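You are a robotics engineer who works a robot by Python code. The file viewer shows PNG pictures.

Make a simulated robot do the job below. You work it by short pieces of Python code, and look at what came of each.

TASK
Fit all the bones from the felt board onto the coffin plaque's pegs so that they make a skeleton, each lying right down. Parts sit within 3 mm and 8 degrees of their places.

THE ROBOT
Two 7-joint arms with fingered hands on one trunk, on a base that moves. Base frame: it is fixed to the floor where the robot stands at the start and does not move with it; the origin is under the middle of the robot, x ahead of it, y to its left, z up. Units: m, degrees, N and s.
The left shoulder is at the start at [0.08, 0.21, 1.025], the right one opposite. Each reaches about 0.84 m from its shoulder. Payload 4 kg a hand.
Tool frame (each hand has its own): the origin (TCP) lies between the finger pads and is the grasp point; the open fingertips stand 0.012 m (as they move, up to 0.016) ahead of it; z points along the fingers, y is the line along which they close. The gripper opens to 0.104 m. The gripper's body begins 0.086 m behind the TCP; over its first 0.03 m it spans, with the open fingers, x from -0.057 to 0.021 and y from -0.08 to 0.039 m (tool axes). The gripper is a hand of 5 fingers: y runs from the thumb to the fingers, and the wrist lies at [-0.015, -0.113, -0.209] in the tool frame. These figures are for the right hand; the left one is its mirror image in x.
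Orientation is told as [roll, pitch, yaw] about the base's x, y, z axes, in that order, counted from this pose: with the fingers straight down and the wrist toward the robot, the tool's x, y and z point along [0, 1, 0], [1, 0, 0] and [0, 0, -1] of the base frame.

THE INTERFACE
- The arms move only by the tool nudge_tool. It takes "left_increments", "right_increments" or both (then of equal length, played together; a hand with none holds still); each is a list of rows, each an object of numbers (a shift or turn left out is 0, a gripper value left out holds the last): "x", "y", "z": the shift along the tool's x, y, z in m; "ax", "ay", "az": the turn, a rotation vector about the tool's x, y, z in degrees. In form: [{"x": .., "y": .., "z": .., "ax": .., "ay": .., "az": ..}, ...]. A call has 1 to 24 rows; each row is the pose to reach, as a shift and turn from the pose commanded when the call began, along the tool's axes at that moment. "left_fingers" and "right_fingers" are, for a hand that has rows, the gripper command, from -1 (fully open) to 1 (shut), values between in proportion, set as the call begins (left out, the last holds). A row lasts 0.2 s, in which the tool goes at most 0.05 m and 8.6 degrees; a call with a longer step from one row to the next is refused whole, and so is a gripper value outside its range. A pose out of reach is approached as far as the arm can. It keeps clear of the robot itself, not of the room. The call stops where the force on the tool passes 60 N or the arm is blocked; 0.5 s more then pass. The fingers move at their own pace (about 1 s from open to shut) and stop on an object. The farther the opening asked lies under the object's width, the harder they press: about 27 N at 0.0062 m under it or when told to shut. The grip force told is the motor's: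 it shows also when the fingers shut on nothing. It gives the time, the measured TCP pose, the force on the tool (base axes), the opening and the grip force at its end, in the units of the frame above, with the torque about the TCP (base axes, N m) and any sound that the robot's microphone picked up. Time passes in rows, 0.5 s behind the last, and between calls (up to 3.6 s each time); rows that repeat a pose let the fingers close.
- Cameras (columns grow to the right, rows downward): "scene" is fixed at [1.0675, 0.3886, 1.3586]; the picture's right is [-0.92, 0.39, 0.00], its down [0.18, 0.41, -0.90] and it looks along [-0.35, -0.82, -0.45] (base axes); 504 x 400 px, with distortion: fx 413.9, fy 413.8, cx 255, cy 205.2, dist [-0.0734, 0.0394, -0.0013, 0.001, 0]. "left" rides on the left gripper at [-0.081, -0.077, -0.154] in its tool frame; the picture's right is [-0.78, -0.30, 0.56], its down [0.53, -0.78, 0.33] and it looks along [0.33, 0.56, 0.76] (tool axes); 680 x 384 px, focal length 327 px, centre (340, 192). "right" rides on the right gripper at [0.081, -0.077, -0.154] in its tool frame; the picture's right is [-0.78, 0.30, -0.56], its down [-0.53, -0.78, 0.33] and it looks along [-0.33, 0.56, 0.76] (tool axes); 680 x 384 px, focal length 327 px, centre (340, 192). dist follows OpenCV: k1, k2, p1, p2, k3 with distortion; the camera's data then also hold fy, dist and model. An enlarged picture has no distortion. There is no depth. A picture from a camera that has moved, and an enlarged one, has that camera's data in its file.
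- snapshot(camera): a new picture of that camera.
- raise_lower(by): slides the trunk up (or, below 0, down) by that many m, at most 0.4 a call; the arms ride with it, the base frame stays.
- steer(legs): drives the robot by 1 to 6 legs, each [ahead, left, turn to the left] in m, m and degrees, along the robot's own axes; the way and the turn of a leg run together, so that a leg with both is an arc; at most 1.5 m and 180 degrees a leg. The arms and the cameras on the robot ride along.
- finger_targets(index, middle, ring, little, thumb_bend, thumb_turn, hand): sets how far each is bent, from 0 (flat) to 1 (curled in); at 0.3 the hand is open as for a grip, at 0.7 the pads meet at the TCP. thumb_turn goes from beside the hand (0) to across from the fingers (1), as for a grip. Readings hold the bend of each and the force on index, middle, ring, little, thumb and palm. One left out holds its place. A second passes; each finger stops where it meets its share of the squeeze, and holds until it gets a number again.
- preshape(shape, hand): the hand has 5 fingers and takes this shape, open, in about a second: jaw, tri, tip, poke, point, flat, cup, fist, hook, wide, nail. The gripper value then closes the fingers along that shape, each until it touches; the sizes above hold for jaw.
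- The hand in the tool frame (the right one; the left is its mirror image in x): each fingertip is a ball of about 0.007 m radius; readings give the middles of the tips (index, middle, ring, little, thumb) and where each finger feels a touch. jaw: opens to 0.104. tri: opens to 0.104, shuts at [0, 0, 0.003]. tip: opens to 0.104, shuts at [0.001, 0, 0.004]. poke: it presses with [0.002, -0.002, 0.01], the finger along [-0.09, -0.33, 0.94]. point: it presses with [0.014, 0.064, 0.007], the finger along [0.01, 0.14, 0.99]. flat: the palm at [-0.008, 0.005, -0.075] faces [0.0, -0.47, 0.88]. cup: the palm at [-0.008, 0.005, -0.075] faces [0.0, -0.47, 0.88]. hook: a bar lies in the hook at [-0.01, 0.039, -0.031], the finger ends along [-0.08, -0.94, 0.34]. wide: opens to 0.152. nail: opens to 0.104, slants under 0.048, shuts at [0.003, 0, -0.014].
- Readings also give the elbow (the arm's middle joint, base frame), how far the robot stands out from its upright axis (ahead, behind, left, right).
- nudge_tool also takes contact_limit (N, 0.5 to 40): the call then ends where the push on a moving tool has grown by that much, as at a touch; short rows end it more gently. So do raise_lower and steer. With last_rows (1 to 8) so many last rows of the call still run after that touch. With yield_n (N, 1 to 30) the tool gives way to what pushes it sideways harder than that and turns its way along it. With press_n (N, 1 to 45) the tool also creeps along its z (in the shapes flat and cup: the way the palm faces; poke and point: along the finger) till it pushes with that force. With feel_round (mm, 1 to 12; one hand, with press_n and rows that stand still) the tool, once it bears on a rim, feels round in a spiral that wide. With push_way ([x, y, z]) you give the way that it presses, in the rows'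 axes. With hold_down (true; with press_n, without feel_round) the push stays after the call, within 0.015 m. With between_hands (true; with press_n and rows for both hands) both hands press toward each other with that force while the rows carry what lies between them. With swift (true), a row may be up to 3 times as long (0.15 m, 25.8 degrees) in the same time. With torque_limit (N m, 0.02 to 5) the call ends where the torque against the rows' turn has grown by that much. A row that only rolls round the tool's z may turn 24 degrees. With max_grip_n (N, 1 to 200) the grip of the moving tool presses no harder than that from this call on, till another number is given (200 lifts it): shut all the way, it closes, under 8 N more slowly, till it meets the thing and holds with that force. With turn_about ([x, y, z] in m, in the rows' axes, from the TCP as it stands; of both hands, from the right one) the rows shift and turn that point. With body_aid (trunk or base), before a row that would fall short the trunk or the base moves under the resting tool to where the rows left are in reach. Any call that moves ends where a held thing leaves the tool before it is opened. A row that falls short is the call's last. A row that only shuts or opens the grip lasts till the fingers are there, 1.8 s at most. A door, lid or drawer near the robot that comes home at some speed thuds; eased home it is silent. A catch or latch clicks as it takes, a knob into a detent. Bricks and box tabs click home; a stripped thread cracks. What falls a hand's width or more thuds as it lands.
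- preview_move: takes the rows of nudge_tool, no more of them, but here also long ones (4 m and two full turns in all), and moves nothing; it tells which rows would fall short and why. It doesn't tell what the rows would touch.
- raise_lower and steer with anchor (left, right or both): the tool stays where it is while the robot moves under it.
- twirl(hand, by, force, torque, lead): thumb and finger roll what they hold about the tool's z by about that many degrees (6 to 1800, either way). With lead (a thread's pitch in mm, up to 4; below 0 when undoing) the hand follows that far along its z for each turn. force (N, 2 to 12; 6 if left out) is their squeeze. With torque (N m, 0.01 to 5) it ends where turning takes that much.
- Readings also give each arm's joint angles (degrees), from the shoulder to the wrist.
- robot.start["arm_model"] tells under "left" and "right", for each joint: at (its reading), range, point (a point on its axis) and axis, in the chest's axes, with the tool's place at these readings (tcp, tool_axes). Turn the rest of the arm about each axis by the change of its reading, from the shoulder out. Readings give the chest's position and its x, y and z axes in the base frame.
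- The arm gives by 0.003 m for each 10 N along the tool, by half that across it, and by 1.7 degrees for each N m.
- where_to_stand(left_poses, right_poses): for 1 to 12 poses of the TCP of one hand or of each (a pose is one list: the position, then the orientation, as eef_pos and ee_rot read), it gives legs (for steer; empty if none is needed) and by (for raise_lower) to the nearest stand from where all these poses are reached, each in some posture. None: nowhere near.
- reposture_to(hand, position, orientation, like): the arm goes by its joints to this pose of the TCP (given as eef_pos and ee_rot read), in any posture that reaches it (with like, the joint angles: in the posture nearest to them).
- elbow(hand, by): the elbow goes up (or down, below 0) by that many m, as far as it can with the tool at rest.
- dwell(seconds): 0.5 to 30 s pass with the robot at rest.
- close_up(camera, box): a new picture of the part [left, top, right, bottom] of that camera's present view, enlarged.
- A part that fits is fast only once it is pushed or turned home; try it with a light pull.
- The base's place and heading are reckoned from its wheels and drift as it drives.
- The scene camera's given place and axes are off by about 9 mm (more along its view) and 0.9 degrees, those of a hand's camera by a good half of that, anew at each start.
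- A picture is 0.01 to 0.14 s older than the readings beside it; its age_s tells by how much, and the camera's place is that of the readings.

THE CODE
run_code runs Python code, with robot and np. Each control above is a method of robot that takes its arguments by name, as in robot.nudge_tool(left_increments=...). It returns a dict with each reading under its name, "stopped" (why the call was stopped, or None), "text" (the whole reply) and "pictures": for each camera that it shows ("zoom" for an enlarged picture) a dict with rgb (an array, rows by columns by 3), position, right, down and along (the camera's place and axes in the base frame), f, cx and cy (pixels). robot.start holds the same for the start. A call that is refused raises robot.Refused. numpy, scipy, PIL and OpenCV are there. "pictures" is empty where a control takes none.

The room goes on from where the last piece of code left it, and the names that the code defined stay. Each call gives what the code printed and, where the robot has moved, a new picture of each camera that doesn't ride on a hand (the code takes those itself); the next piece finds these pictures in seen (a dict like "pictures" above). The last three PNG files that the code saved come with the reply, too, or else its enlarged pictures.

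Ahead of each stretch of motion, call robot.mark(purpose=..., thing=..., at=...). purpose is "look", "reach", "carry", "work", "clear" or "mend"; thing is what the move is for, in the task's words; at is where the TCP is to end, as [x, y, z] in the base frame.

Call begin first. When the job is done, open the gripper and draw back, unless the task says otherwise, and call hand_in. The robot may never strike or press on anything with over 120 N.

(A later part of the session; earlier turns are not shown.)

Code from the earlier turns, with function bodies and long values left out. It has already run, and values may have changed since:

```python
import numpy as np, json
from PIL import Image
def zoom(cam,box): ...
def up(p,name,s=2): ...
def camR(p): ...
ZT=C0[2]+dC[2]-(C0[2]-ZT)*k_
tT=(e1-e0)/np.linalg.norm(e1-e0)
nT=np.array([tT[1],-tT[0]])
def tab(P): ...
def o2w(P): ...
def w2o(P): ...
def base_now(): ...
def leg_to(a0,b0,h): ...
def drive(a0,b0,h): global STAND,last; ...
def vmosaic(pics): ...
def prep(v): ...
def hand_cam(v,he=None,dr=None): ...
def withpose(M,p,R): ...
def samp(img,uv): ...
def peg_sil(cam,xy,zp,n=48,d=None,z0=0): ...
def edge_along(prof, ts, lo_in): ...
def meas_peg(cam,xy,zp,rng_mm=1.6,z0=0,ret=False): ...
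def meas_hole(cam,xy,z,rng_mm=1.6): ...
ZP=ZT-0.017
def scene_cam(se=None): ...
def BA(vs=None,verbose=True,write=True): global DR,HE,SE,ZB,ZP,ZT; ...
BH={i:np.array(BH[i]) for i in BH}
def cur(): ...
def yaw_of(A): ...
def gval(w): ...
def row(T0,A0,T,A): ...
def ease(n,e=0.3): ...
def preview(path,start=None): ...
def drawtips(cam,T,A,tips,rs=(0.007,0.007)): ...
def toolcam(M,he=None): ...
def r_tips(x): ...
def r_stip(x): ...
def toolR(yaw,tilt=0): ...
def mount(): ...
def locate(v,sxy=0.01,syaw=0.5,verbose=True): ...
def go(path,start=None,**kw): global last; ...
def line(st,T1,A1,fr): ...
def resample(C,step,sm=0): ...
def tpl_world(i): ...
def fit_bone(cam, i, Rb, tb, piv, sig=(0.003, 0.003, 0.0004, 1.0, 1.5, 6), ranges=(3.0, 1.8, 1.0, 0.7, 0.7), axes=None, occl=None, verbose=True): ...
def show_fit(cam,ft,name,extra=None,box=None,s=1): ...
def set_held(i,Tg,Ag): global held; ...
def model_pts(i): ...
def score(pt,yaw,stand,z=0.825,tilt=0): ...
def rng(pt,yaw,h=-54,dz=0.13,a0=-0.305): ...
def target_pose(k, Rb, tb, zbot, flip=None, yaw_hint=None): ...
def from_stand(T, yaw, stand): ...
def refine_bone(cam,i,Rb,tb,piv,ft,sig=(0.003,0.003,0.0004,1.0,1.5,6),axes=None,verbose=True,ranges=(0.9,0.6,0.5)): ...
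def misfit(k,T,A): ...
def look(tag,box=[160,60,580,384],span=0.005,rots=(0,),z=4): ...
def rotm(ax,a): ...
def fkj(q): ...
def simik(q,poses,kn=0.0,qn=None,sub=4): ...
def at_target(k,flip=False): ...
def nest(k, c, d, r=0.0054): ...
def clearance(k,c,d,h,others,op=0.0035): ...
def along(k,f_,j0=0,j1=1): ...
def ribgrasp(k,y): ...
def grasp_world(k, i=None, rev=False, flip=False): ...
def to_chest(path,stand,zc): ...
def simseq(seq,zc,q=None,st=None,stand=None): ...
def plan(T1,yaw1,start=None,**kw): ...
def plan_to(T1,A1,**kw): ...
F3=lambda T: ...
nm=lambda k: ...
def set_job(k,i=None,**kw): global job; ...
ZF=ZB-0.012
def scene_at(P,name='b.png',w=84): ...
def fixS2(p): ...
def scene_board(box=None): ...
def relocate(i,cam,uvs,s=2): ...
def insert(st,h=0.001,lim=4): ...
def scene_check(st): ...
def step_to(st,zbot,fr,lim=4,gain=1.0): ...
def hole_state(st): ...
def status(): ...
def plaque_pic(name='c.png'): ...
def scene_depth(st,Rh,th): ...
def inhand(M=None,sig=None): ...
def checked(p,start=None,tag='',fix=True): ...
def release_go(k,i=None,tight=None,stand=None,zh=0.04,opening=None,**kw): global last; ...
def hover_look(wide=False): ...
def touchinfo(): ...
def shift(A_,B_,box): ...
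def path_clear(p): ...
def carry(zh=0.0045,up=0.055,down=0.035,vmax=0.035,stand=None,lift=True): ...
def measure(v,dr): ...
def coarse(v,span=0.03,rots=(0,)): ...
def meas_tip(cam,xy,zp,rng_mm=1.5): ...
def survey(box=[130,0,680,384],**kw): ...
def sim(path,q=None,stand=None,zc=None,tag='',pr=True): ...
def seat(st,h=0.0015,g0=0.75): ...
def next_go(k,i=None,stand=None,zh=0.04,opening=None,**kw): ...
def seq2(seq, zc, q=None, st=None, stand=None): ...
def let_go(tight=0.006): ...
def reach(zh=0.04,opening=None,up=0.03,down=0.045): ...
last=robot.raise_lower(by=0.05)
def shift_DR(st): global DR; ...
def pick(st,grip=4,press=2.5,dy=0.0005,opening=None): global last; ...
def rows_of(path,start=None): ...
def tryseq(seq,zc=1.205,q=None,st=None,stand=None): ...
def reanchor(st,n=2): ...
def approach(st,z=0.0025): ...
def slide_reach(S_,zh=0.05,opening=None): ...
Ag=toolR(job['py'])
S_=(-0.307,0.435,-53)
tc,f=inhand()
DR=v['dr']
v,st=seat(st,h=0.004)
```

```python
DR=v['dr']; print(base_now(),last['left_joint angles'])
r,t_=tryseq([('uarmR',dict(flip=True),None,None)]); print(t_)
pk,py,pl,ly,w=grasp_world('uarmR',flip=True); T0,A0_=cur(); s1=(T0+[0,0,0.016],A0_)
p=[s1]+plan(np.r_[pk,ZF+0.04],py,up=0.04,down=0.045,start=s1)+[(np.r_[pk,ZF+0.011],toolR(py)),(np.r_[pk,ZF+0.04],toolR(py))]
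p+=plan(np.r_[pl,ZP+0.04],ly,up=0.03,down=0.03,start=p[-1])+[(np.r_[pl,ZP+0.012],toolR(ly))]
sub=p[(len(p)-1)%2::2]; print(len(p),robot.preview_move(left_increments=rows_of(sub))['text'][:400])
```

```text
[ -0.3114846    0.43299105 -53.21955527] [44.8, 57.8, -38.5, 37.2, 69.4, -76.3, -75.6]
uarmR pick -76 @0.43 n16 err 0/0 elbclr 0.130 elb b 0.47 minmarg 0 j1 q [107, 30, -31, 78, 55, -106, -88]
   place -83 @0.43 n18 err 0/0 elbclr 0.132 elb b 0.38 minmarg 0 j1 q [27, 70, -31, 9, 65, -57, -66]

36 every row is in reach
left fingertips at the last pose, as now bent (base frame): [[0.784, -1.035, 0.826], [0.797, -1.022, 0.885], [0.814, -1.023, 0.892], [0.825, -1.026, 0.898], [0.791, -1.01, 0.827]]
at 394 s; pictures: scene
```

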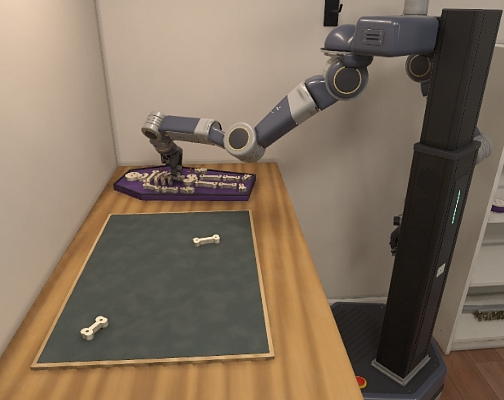

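```python
release_go('uarmR',tight=0.009,flip=True); print(last['left_joint angles'])
job['box']=[270,175,430,310]
v,st=hover_look(); plaque_pic()
```

```text
job uarmR 3 pick [0.258 0.602] -76 place [0.406 0.105] -83 w 10.9
                 n19 err 0/0 elbclr 0.133 elb b 0.47 minmarg 0 j1 q [107, 32, -30, 81, 57, -109, -84]
aim fix mm [ 1.8 -0.4  1.3]
t 395.7 tab [0.3681 0.1947 0.8523] yaw -100.7 F [0.0, 0.2, 0.7] gap 0.0229 grip 0.1 elb [0.15 0.47 1.04] 
                 n15 err 0/0 elbclr 0.133 elb b 0.48 minmarg 1 j1 q [106, 32, -30, 81, 57, -109, -84]
aim fix mm [ 1.6 -0.7  1.5]
t 399.7 tab [0.255  0.5998 0.8466] yaw -75.9 F [0.2, -0.5, 1.0] gap 0.0246 grip 0.0 elb [-0.01  0.6   0.94] 
[100.3, 30.7, -20.3, 80.7, 51.6, -112.5, -86.6]
refit 3 n 276 good 250 [93 65 23 69] rms 0.111 d mm [-0.03 -0.42 -0.05] deg [-0.04  0.04  0.04] off [-0.13 -0.01]
to go (tool mm) [ 2.9 -1.2 25.5]
at 400 s; pictures: scene, d.png, c.png
```

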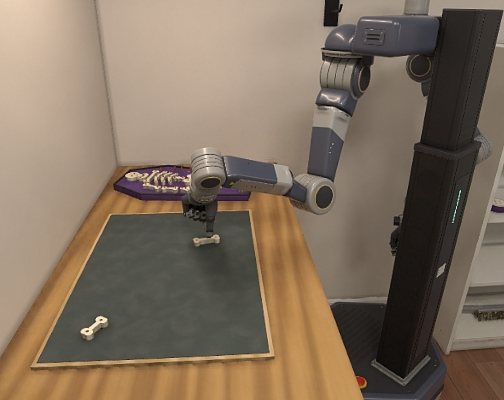

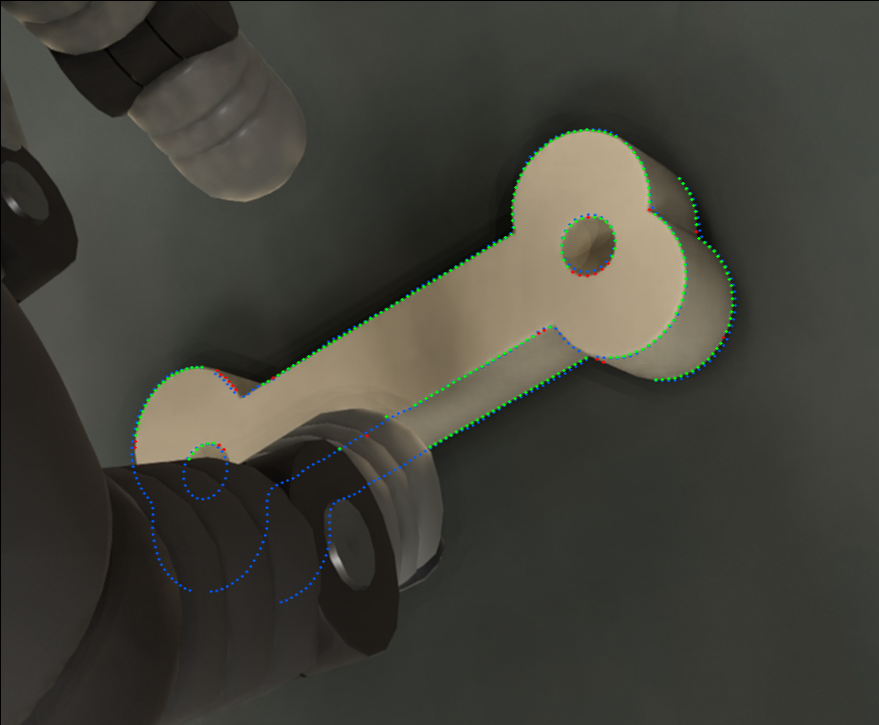

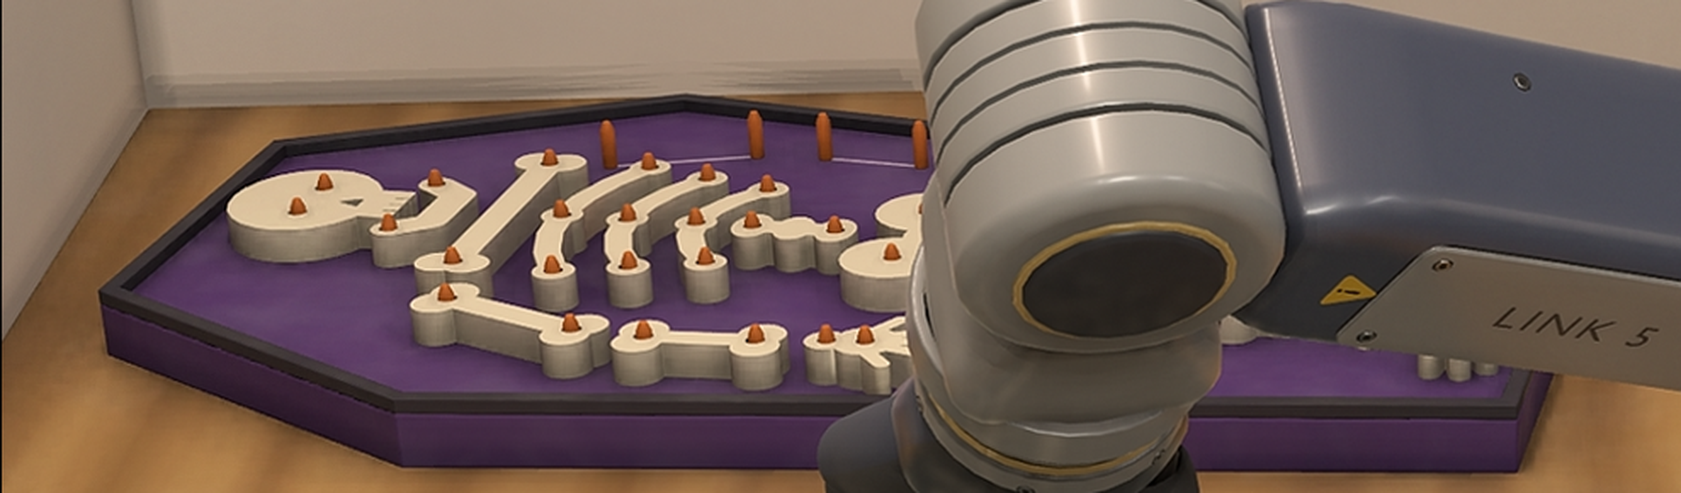

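```python
tc,f=pick(st); carry(up=0.05); touchinfo(); v,st=survey(); scene_check(st); print(last['left_joint angles'],last['chest position'])
```

```text
t 400.8 tab [0.2607 0.6025 0.8265] yaw -75.4 F [0.6, 0.4, -0.3] gap 0.0246 grip 0.2 elb [-0.01  0.59  0.93] 
t 401.7 tab [0.2611 0.6023 0.8232] yaw -75.4 F [0.2, 0.0, -0.8] gap 0.0246 grip 0.0 elb [-0.01  0.59  0.93] 
  forces [0.0, 0.0, 0.0, 0.0, 0.0, 0.0] touch [] tips [-0.0011, 0.0192, 0.0044] [0.0005, -0.0199, 0.0036]
t 403.7 tab [0.2609 0.6017 0.8222] yaw -75.4 F [-0.4, 0.8, 3.9] gap 0.0054 grip 4.2 elb [-0.01  0.59  0.93] 
  forces [4.8, 0.0, 0.0, 0.0, 5.1, 0.0] touch ['left_touch: [[-0.0015, 0.0039, 0.0037], -, -, -, [-0.0016, -0.0061, 0.0031]]'] tips [-0.0015, 0.0088, 0.0049] [-0.0001, -0.0126, 0.0035]
refit 3 n 225 good 212 [67 62 22 61] rms 0.099 d mm [-1.87 -1.28  0.22] deg [-0.69 -0.41  2.41] off [-0.09 -0.03]
clear over pegs 26.6
                 n22 err 0/0 elbclr 0.122 elb b 0.38 minmarg 2 j6 q [27, 70, -23, 14, 55, -60, -62]
aim fix mm [ 0.8 -0.4 -0.7]
t 409.1 tab [0.408  0.1056 0.853 ] yaw -82.3 F [0.2, 0.0, 0.6] gap 0.0032 grip 4.0 elb [0.15 0.39 1.07] 
  forces [4.5, 0.0, 0.1, 0.1, 4.5, 0.0] touch ['left_touch: [[-0.0017, 0.0041, 0.0052], -, -, -, [-0.0009, -0.0068, 0.0044]]'] tips [-0.0015, 0.0088, 0.0049] [-0.0015, -0.0126, 0.0033]
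locate n 7 rms 1.33 dz mm 1.56 tilt [ 0.01 -0.02] vs reading mm [-0.8  0.2  1.6] -0.02
refit 3 n 213 good 194 [66 49 22 57] rms 0.108 d mm [-2.38 -1.5   0.22] deg [-1.33 -0.28 -1.06] off [-0.16 -0.03]
scene depth mm 1.59 q 2.68
refit 3 n 215 good 206 [68 56 22 60] rms 0.101 d mm [-2.67 -1.63  0.13] deg [-1.35 -0.34 -1.15] off [-0.07 -0.04]
hole-peg mm (a,b) [[-1.05, 1.94], [-0.96, 0.5]] above tips [4.4 4.8]
[27.9, 67.9, -20.5, 17.1, 52.5, -61.9, -61.5] [0.2214, -0.4772, 1.2038]
at 409 s; pictures: scene, d.png, a.png, b.png
```

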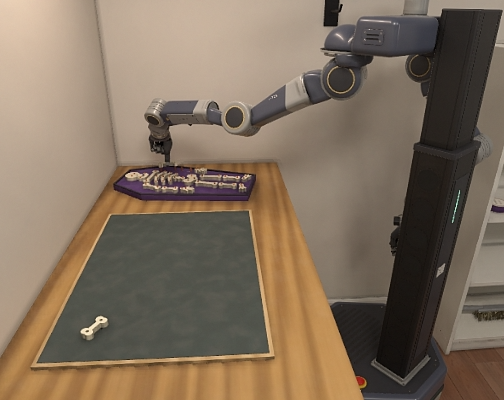

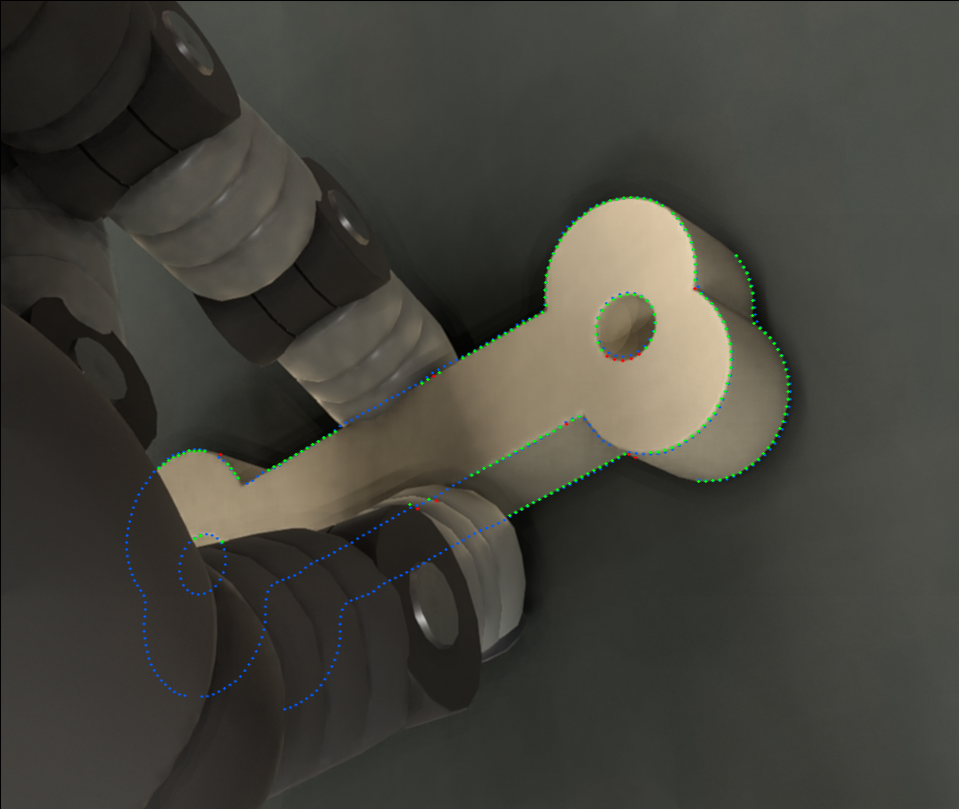

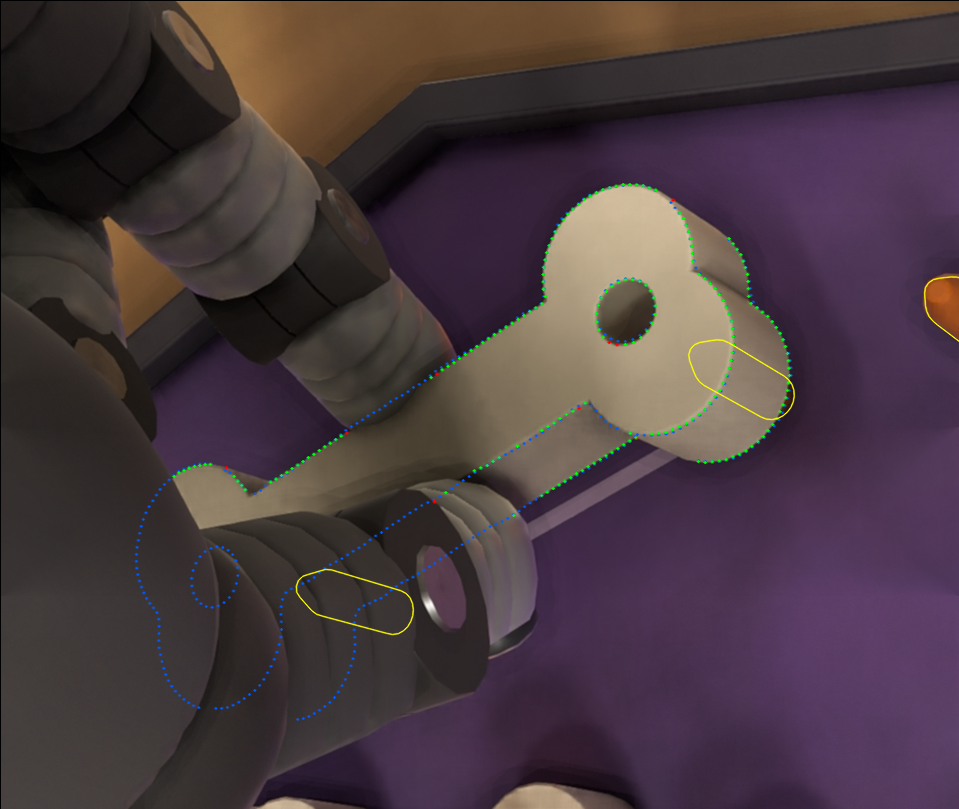

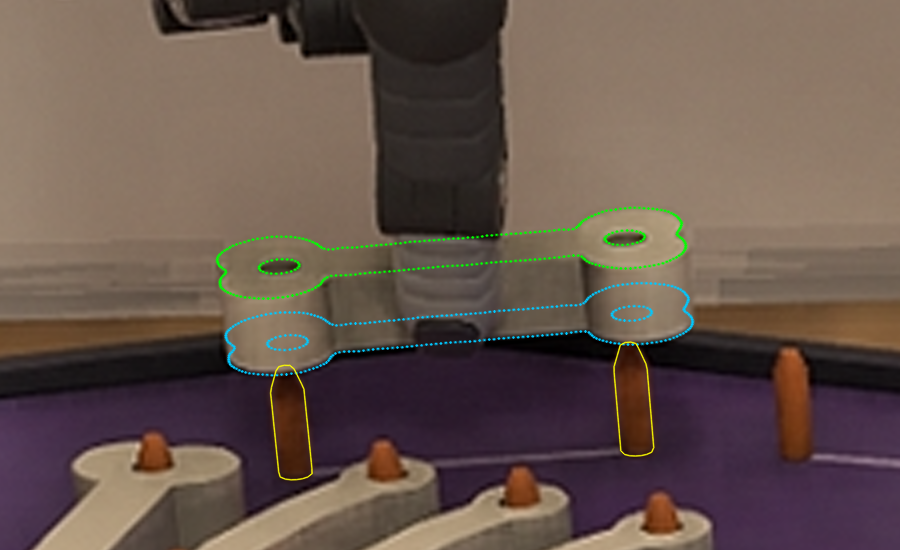

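```python
Tp,Ap,_=target_pose(job['k'],held['R'],held['t'],ZP+0.0015,flip=held['flip'])
pth=line(st,Tp,Ap,[(1,.2),(1,.5),(1,.8),(1,1)])
for j in range(4): sim([ (T_-(st[0]-cur()[0]),A_) for T_,A_ in pth[:j+1]])
print(robot.preview_move(left_increments=rows_of(pth,st))['text'][:300])
pth2=[(Tp+0.003*np.r_[(nT-tT)/1.414,0],Ap)]; print(robot.preview_move(left_increments=rows_of(pth+pth2,st))['text'][:300])
```

```text
n1 err 0/0 elbclr 0.287 elb b 0.37 minmarg 5 j4 q [25, 73, -20, 7, 53, -60, -66]
                 n2 err 0/0 elbclr 0.287 elb b 0.37 minmarg 2 j4 q [25, 73, -20, 4, 54, -59, -68]
                 n3 err 1/1 elbclr 0.287 elb b 0.37 minmarg 0 j4 q [25, 74, -19, 2, 54, -58, -69]
                 n4 err 2/2 elbclr 0.287 elb b 0.37 minmarg 0 j4 q [25, 73, -19, 2, 54, -57, -69]
every row is in reach
left fingertips at the last pose, as now bent (base frame): [[0.786, -1.038, 0.828], [0.798, -1.028, 0.888], [0.815, -1.03, 0.896], [0.826, -1.031, 0.901], [0.792, -1.017, 0.83]]
left hand would fall short: row 5 (row 5: joint 4 at its end (1 is at the shoulder); short by 0.004 m and 0.0 degrees; the last pose is in reach with the trunk moved by -0.05 m; with body_aid the robot looks for a place from which the rows are in reach)
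left fingertips at the last pose, as now bent
at 409 s; pictures: scene
```

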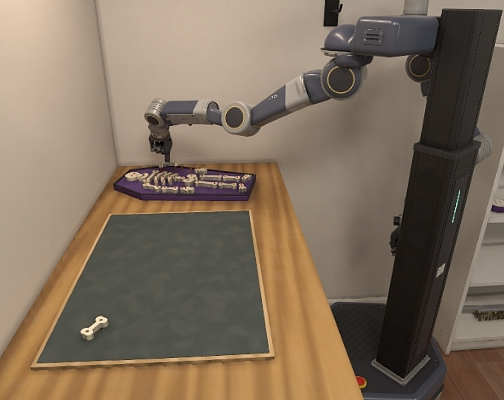

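```python
v,st=step_to(st,ZT+0.001,[(.7,.25),(1,.6),(1,1)],gain=0.95,lim=3); scene_check(st); print(last['left_joint angles'],hole_state(st))
```

```text
t 410.1 tab [0.4082 0.1036 0.8488] yaw -83.6 F [-0.4, 0.1, -0.2] gap 0.0032 grip 3.7 elb [0.15 0.38 1.09] 
locate n 10 rms 1.01 dz mm -0.49 tilt [ 0.01 -0.05] vs reading mm [-0.3  0.2  1.5] -0.02
refit 3 n 217 good 206 [71 54 22 59] rms 0.102 d mm [-2.42 -1.58  0.14] deg [-1.11 -0.25  0.2 ] off [-0.06 -0.04]
scene depth mm 0.13 q 2.7
hole-peg mm (a,b) [[0.12, -0.43], [-0.08, 0.41]] above tips [0.3 0.4]
err mm [-0.18 -0.02 -0.67] deg [ 0.12 -0.22 -0.35]
[25.9, 71.5, -20.4, 9.6, 52.7, -60.8, -64.6] (np.float64(0.0004473486426192822), array([0.83616159, 0.83627055]))
at 410 s; pictures: scene, a.png, b.png
```

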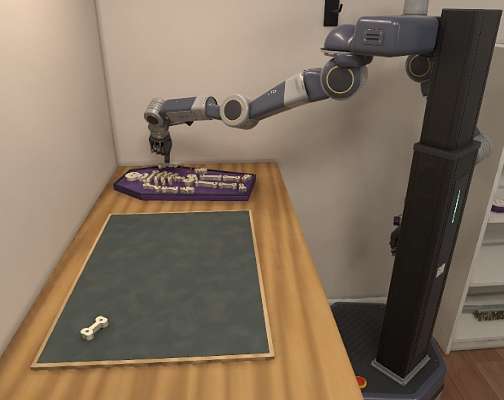

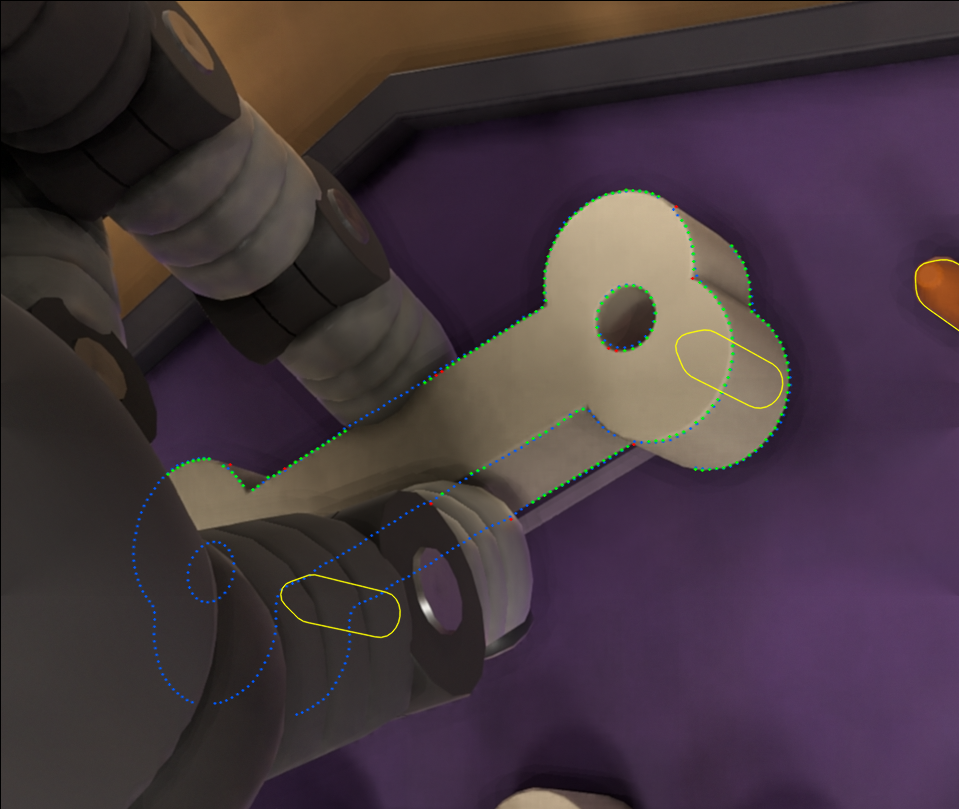

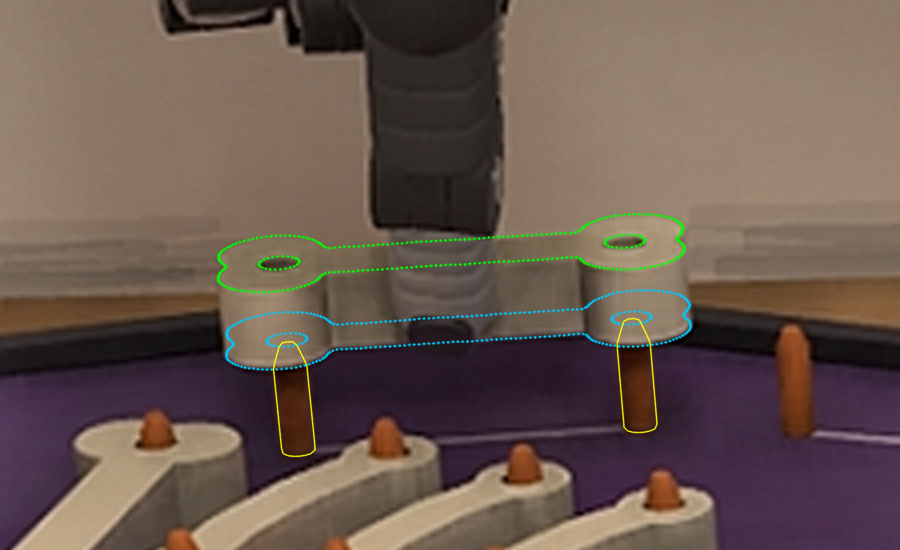

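```python
last=robot.raise_lower(by=-0.015,contact_limit=4); status(); touchinfo()
v,st=survey(sig=(0.003,0.003,0.0012,4,3,6)); scene_check(st)
```

```text
t 411.6 tab [0.4072 0.103  0.8346] yaw -83.6 F [0.0, -0.3, 0.3] gap 0.0032 grip 4.2 elb [0.16 0.37 1.08] 
  forces [4.8, 0.0, 0.1, 0.0, 4.4, 0.0] touch ['left_touch: [[-0.0012, 0.0047, 0.0051], -, -, -, [-0.0011, -0.0073, 0.0023]]'] tips [-0.0015, 0.0088, 0.0049] [-0.0007, -0.0118, 0.0026]
locate n 9 rms 1.29 dz mm 1.0 tilt [ 0.01 -0.05] vs reading mm [1.1 0.5 1.1] -0.04
refit 3 n 226 good 212 [72 62 20 58] rms 0.099 d mm [-2.4  -1.41  0.13] deg [-1.16 -1.27 -0.82] off [-0.07 -0.06]
scene depth mm 0.16 q 2.11
hole-peg mm (a,b) [[0.15, -0.17], [0.06, -0.18]] above tips [-14.8 -13.8]
at 412 s; pictures: scene, a.png, b.png
```

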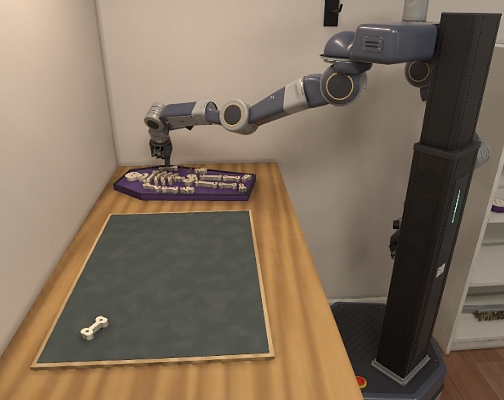

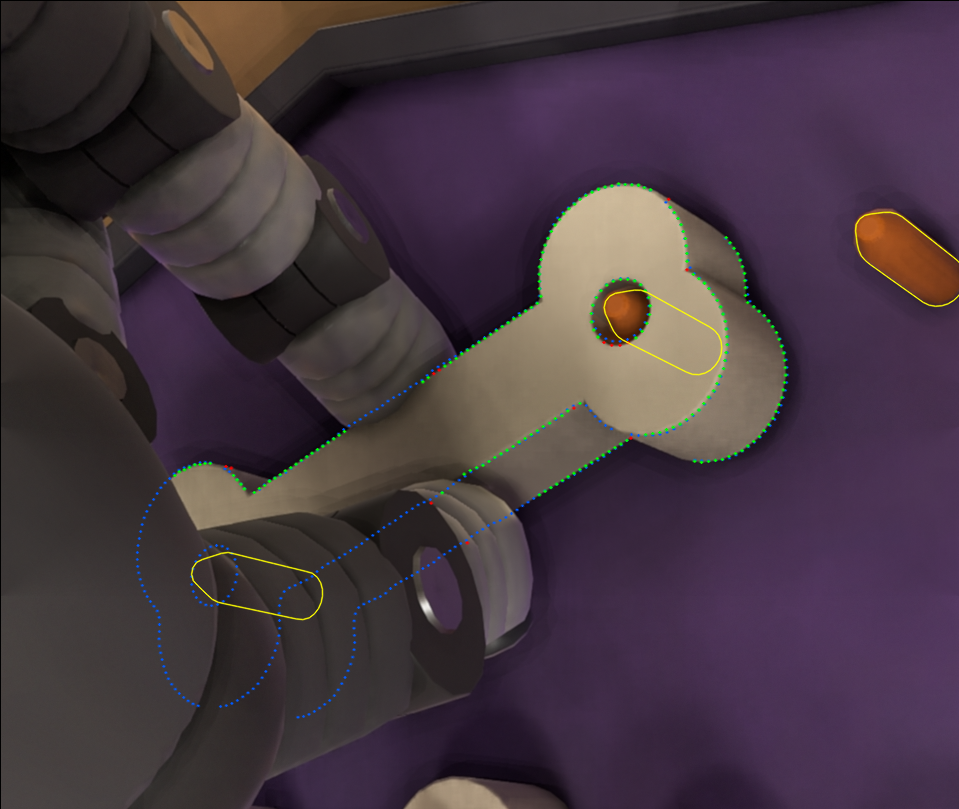

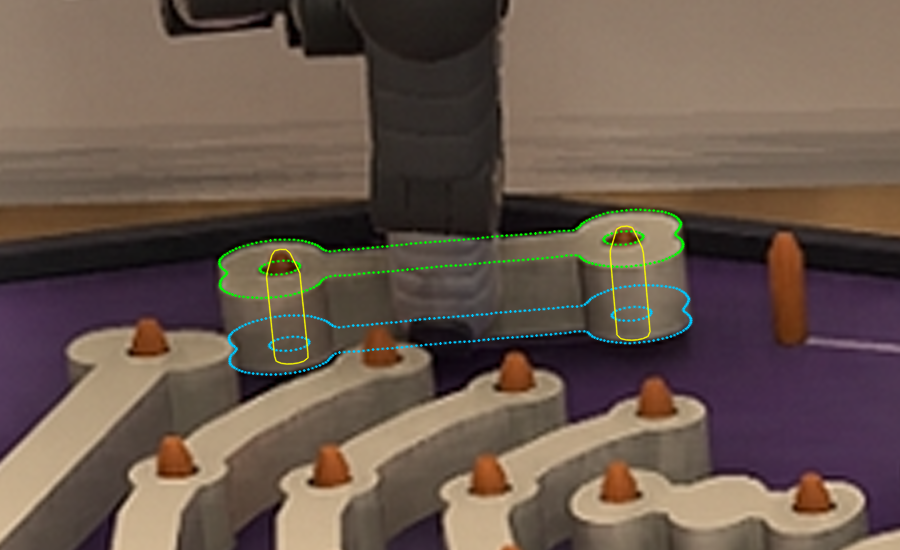

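```python
let_go(0.008)
set_job('farmR',flip=True)
v,st=slide_reach((-0.308,0.63,-53.2),zh=0.055); plaque_pic()
```

```text
t 413.9 tab [0.4091 0.1061 0.8522] yaw -83.6 F [-0.4, -0.1, 0.0] gap 0.0185 grip 0.1 elb [0.16 0.38 1.08] 
job farmR 18 pick [0.462 0.911] -31 place [0.341 0.111] -107 w 8.7
                 n18 err 0/0 elbclr 0.163 elb b 0.39 minmarg 17 j4 q [89, 60, -12, 37, 44, -77, -62]
aim fix mm [-0.7  3.3  1.7]
t 417.9 tab [0.459  0.7152 0.864 ] yaw -31.3 F [-0.6, 0.3, 0.9] gap 0.0239 grip 0.1 elb [0.1  0.65 1.02] 
leg [-0.156  0.121  0.02 ] stopped None base [ -0.303   0.628 -53.32 ]
t 420.0 tab [0.4703 0.9028 0.8654] yaw -31.6 F [0.6, -0.1, 0.8] gap 0.0239 grip 0.0 elb [0.12 0.84 1.03] 
locate n 1 rms 0.0 dz mm -0.0 tilt [0. 0.] vs reading mm [-1.8  5.1 -0.5] -0.0
[-0.0100093  -0.00423415  0.94094828] [-0.0088657  -0.01067725  0.94445613]
[89.0, 60.3, -11.6, 35.8, 43.7, -76.6, -62.8]
at 420 s; pictures: scene, a.png, c.png
```

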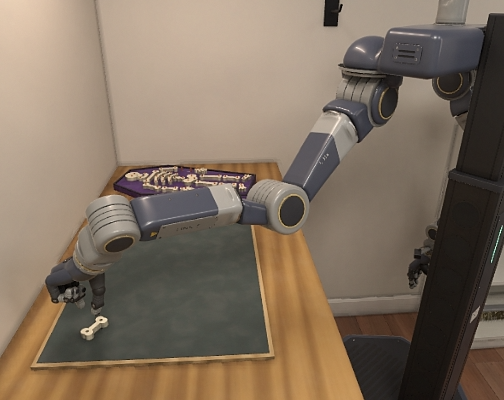

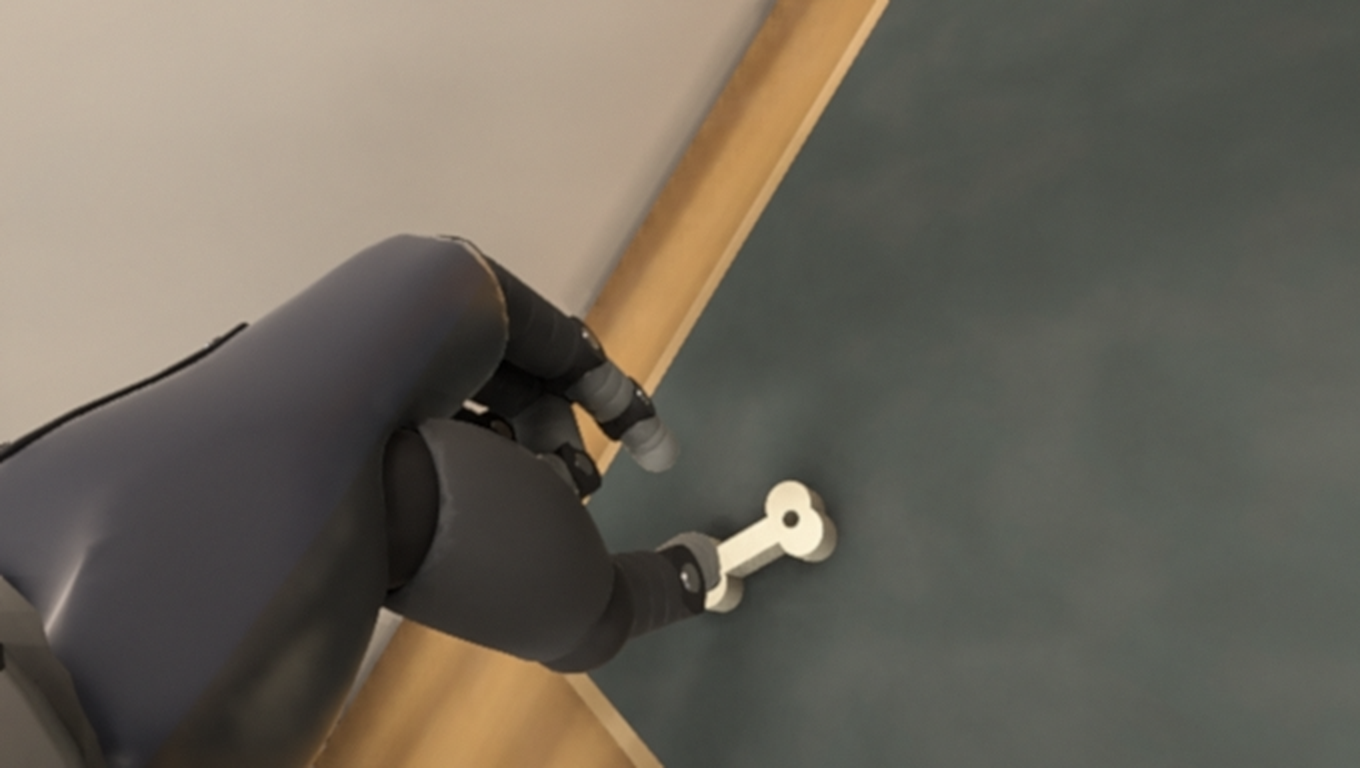

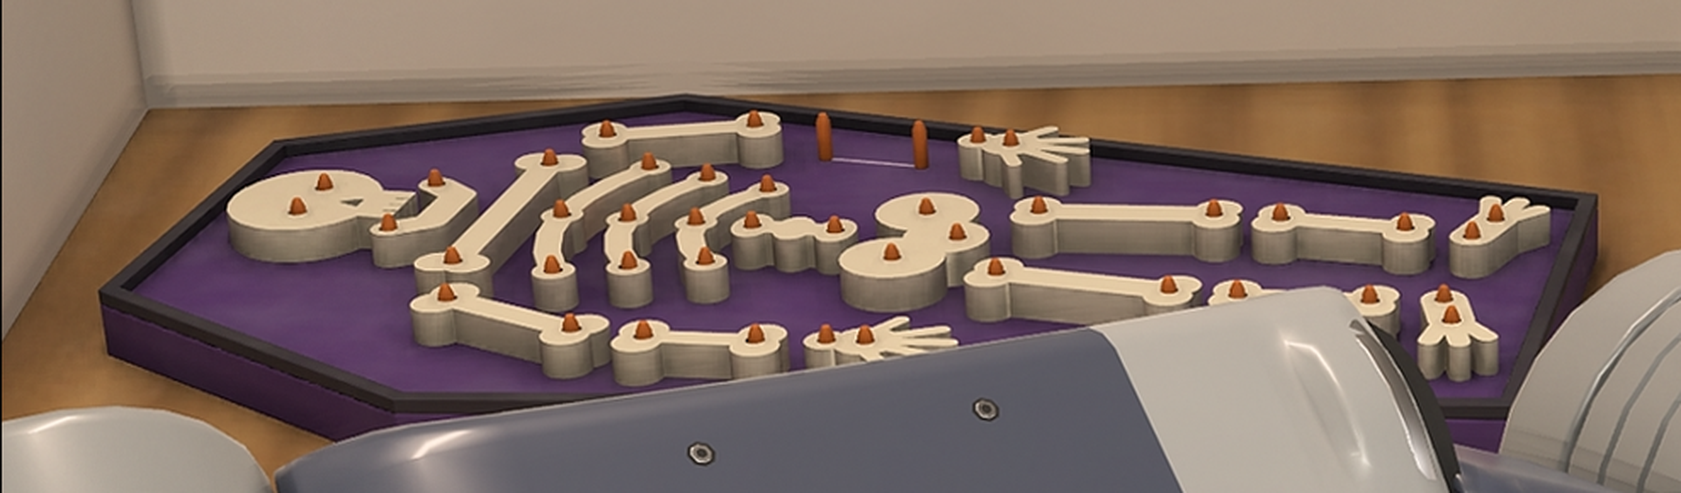

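```python
DR=v['dr']; job['box']=[278,182,422,302]
v,st=hover_look(); Image.open('d.png').save('a.png')
tc,f=pick(st); print(last['left_joint angles'])
```

```text
refit 18 n 268 good 261 [58 88 28 87] rms 0.071 d mm [ 0.49  0.55 -0.02] deg [-0.03 -0.04 -0.2 ] off [-0.01 -0.09]
to go (tool mm) [ 0.8 -7.3 43.2]
t 421.9 tab [0.462  0.9112 0.8215] yaw -31.1 F [1.3, 0.4, 2.6] gap 0.024 grip 0.1 elb [0.1  0.84 1.01] 
  forces [0.1, 0.1, 0.0, 0.0, 2.7, 0.0] touch ['left_touch: [-, -, -, -, [-0.0035, -0.0223, 0.0123]]'] tips [-0.0001, 0.0184, 0.0034] [0.0007, -0.019, 0.0034]
t 423.2 tab [0.4623 0.9108 0.8214] yaw -31.1 F [-0.4, 0.4, 1.4] gap 0.0067 grip 3.6 elb [0.1  0.84 1.01] 
  forces [2.9, 0.0, 0.0, 0.0, 4.0, 0.1] touch ['left_touch: [[-0.0009, 0.0044, 0.0048], -, -, -, [-0.0005, -0.0071, 0.0047]]'] tips [-0.0011, 0.0099, 0.0037] [0.0004, -0.0115, 0.0029]
refit 18 n 182 good 176 [47 55 31 43] rms 0.086 d mm [ 1.97 -0.05  0.13] deg [0.09 0.04 1.38] off [-0.05 -0.06]
[88.7, 57.9, -10.9, 31.8, 43.8, -71.7, -66.7]
at 423 s; pictures: scene, a.png, d.png
```

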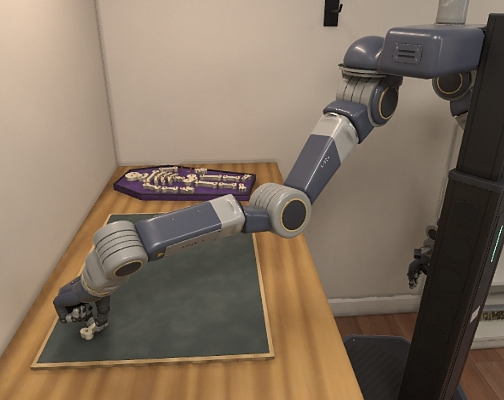

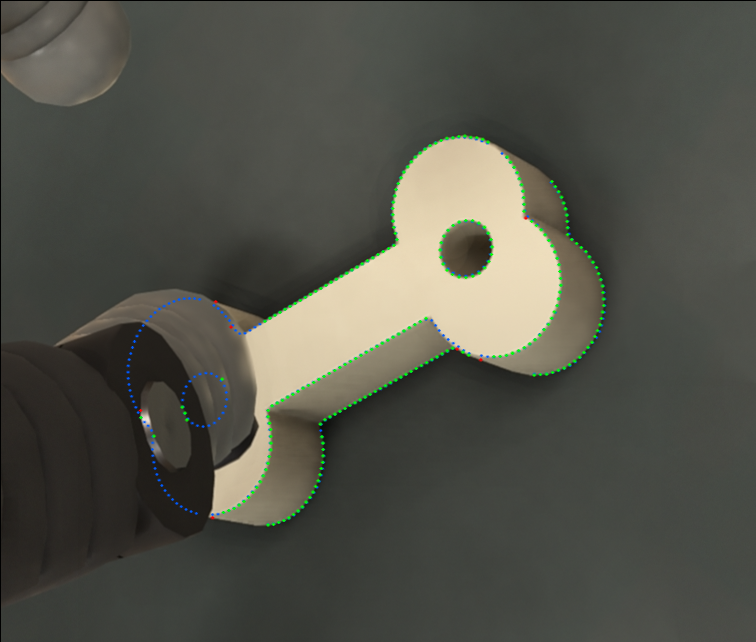

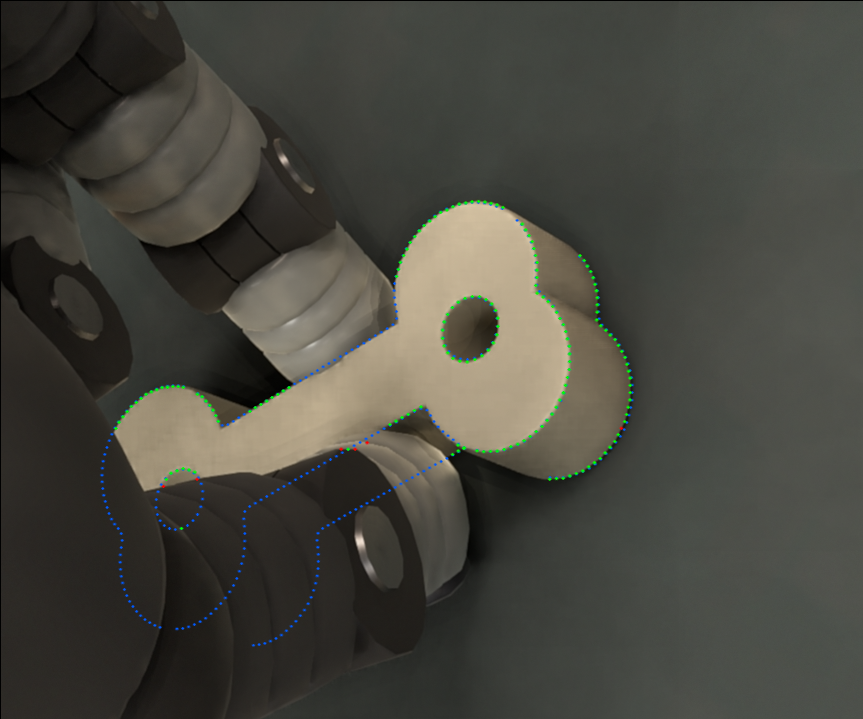

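```python
S_=(-0.308,0.435,-53.2)
carry(stand=S_,vmax=0.035); touchinfo()
tc,f=inhand(); show_fit(tc,f,'d.png')
if f['good'].sum()<110 or np.abs(np.degrees(f['x'][3:5])).max()>3: raise RuntimeError('shifted')
drive(*S_); status(); touchinfo()
v,st=survey(span=0.02,rots=(-1,-0.5,0,0.5,1)); scene_check(st); print(v['dr'],DR)
```

```text
n22 err 0/0 elbclr 0.154 elb b 0.60 minmarg 18 j1 q [30, 65, -27, 33, 60, -81, -70]
aim fix mm [-1.6  2.1  1.8]
t 425.4 tab [0.4376 0.7831 0.8745] yaw -47.0 F [0.2, -0.1, 0.6] gap 0.0 grip 4.0 elb [0.09 0.8  0.98] STOP stopped in row 9 (left hand): the held thing left the tool; the comman
Traceback (most recent call last):
  File "code147", line 2, in <module>
    carry(stand=S_,vmax=0.035); touchinfo()
    ~~~~~^^^^^^^^^^^^^^^^^^^^^
  File "code67", line 22, in carry
    if last['stopped']: raise RuntimeError('stopped')
                        ^^^^^^^^^^^^^^^^^^^^^^^^^^^^^
RuntimeError: stopped
at 425 s; pictures: scene
```

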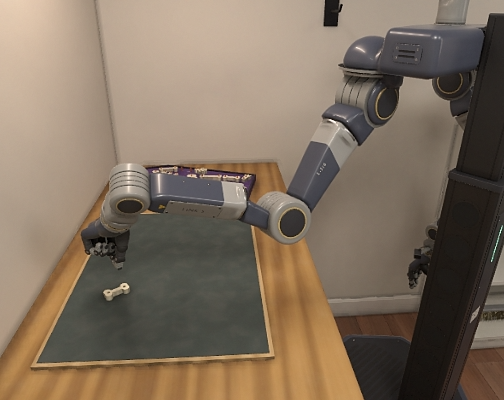

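```python
print(last['text'][:900]); print(last['stopped'])
z=robot.snapshot(camera='left')['pictures']['left']; Image.fromarray(z['rgb']).resize((1360,768),Image.LANCZOS).save('a.png')
zs=zoom('scene',[80,260,160,322]); up(zs,'b.png')
```

```text
clock: 425.4
left_eef_pos: [1.0461, -0.4038, 0.8745]
left_ee_rot: [0.3, -1.3, -66.6]
left_ft_force: [0.2, -0.1, 0.6]
left_torque: [-0.05, 0.01, 0.01]
left_finger_gap: 0.0
left_grasp_force: 4.0
left_shape: tip
left_bend: [0.67, 0.93, 0.95, 0.96, 0.7, 1.0]
left_finger forces: [0.1, 0.0, 0.0, 0.0, 0.1, 0.0]
left_fingertips: [[-0.0019, 0.0057, 0.0056], [0.0096, -0.0047, -0.0473], [0.0249, -0.0071, -0.0556], [0.0365, -0.0079, -0.0626], [0.0006, -0.0055, 0.0022]]
left_joint angles: [82.1, 49.2, -13.4, 58.4, 44.2, -87.5, -59.7]
left_elbow: [0.7274, -0.2718, 0.9781]
right_eef_pos: [0.0447, -0.4434, 0.4713]
right_ee_rot: [-7.5, 26.4, -81.5]
right_ft_force: [-0.1, -0.5, 0.0]
right_torque: [0.05, -0.03, 0.0]
right_finger_gap: 0.1037
right_grasp_force: 0.1
right_shape: jaw
right_bend: [0.3, 0.3, 0.3, 0.3, 0.3, 0.97]
right_finger forces: [0.0, 0.1, 0.0, 0.1, 0.0, 0.0]
right_fingertips: [[0.0054, 0.05
stopped in row 9 (left hand): the held thing left the tool; the commanded pose is now the measured one
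at 425 s; pictures: a.png, b.png
```

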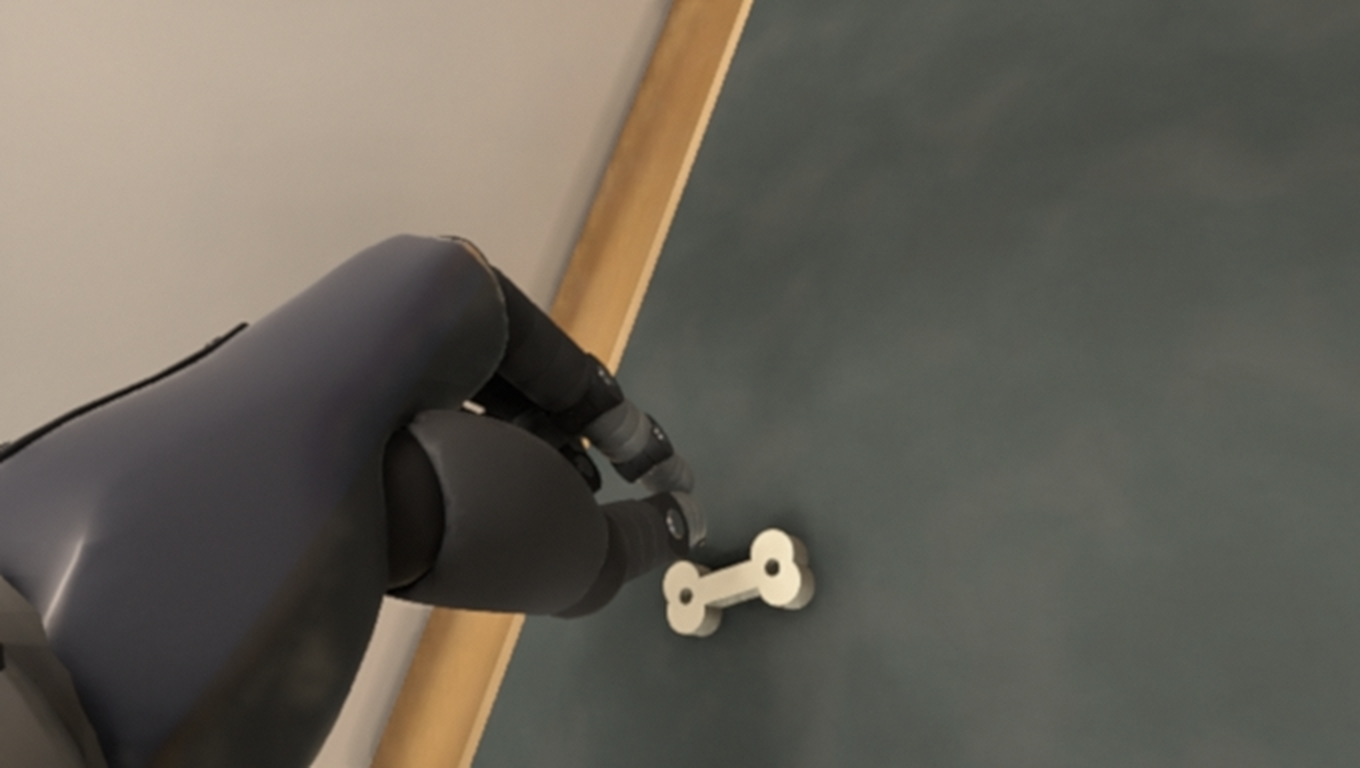

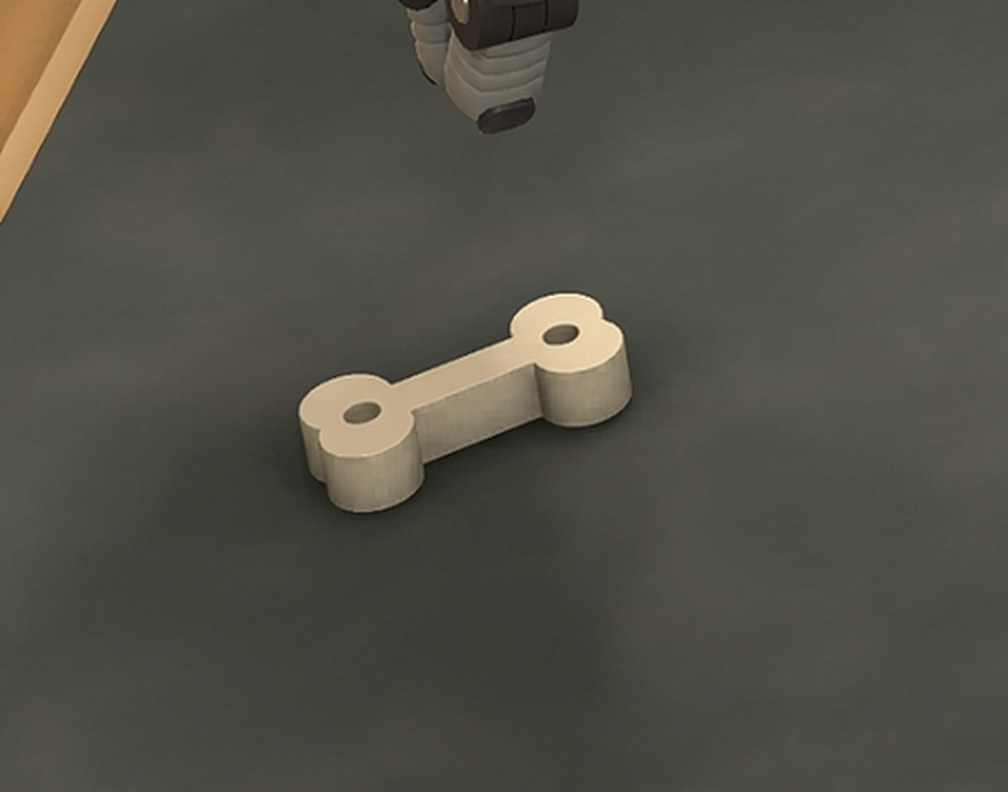

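```python
F=robot.snapshot(camera='left')['pictures']['left']; v=dict(R=camR(F),p=np.array(F['position'])); T_,A_=cur()
p,Rc=hand_cam(v); pm,Rm=mount(); A=Rc@Rm.T; T=(p-A@pm+T_)/2; p=T+A@pm
old=BH[18].copy(); print(np.round(tab(old),3))
relocate(18,withpose(F,p,Rc),[(772,568),(686,596)] if tab(old)[0,1]<tab(old)[1,1] else [(686,596),(772,568)])
set_job('farmR',flip=True); job['box']=[278,182,422,302]
v,st=hover_look()
z=zoom('left',[320,255,420,325]); up(z,'a.png')
```

```text
[[0.453 0.896]
 [0.471 0.926]]
fit 18 n 269 good 235 rms 0.16 d mm [ 0.19 -0.26 -0.  ] deg [-0.    0.    0.16] off [0.21 0.2 ]
[[0.4289 0.7924]
 [0.4582 0.8117]]
job farmR 18 pick [0.444 0.802] -57 place [0.341 0.111] -107 w 8.7
refit 18 n 338 good 326 [104  94  48  80] rms 0.088 d mm [-0.3   0.3  -0.07] deg [-0.05  0.07  0.05] off [-0.01 -0.09]
to go (tool mm) [ 16.6 -11.8  53.5]
at 425 s; pictures: d.png, a.png
```

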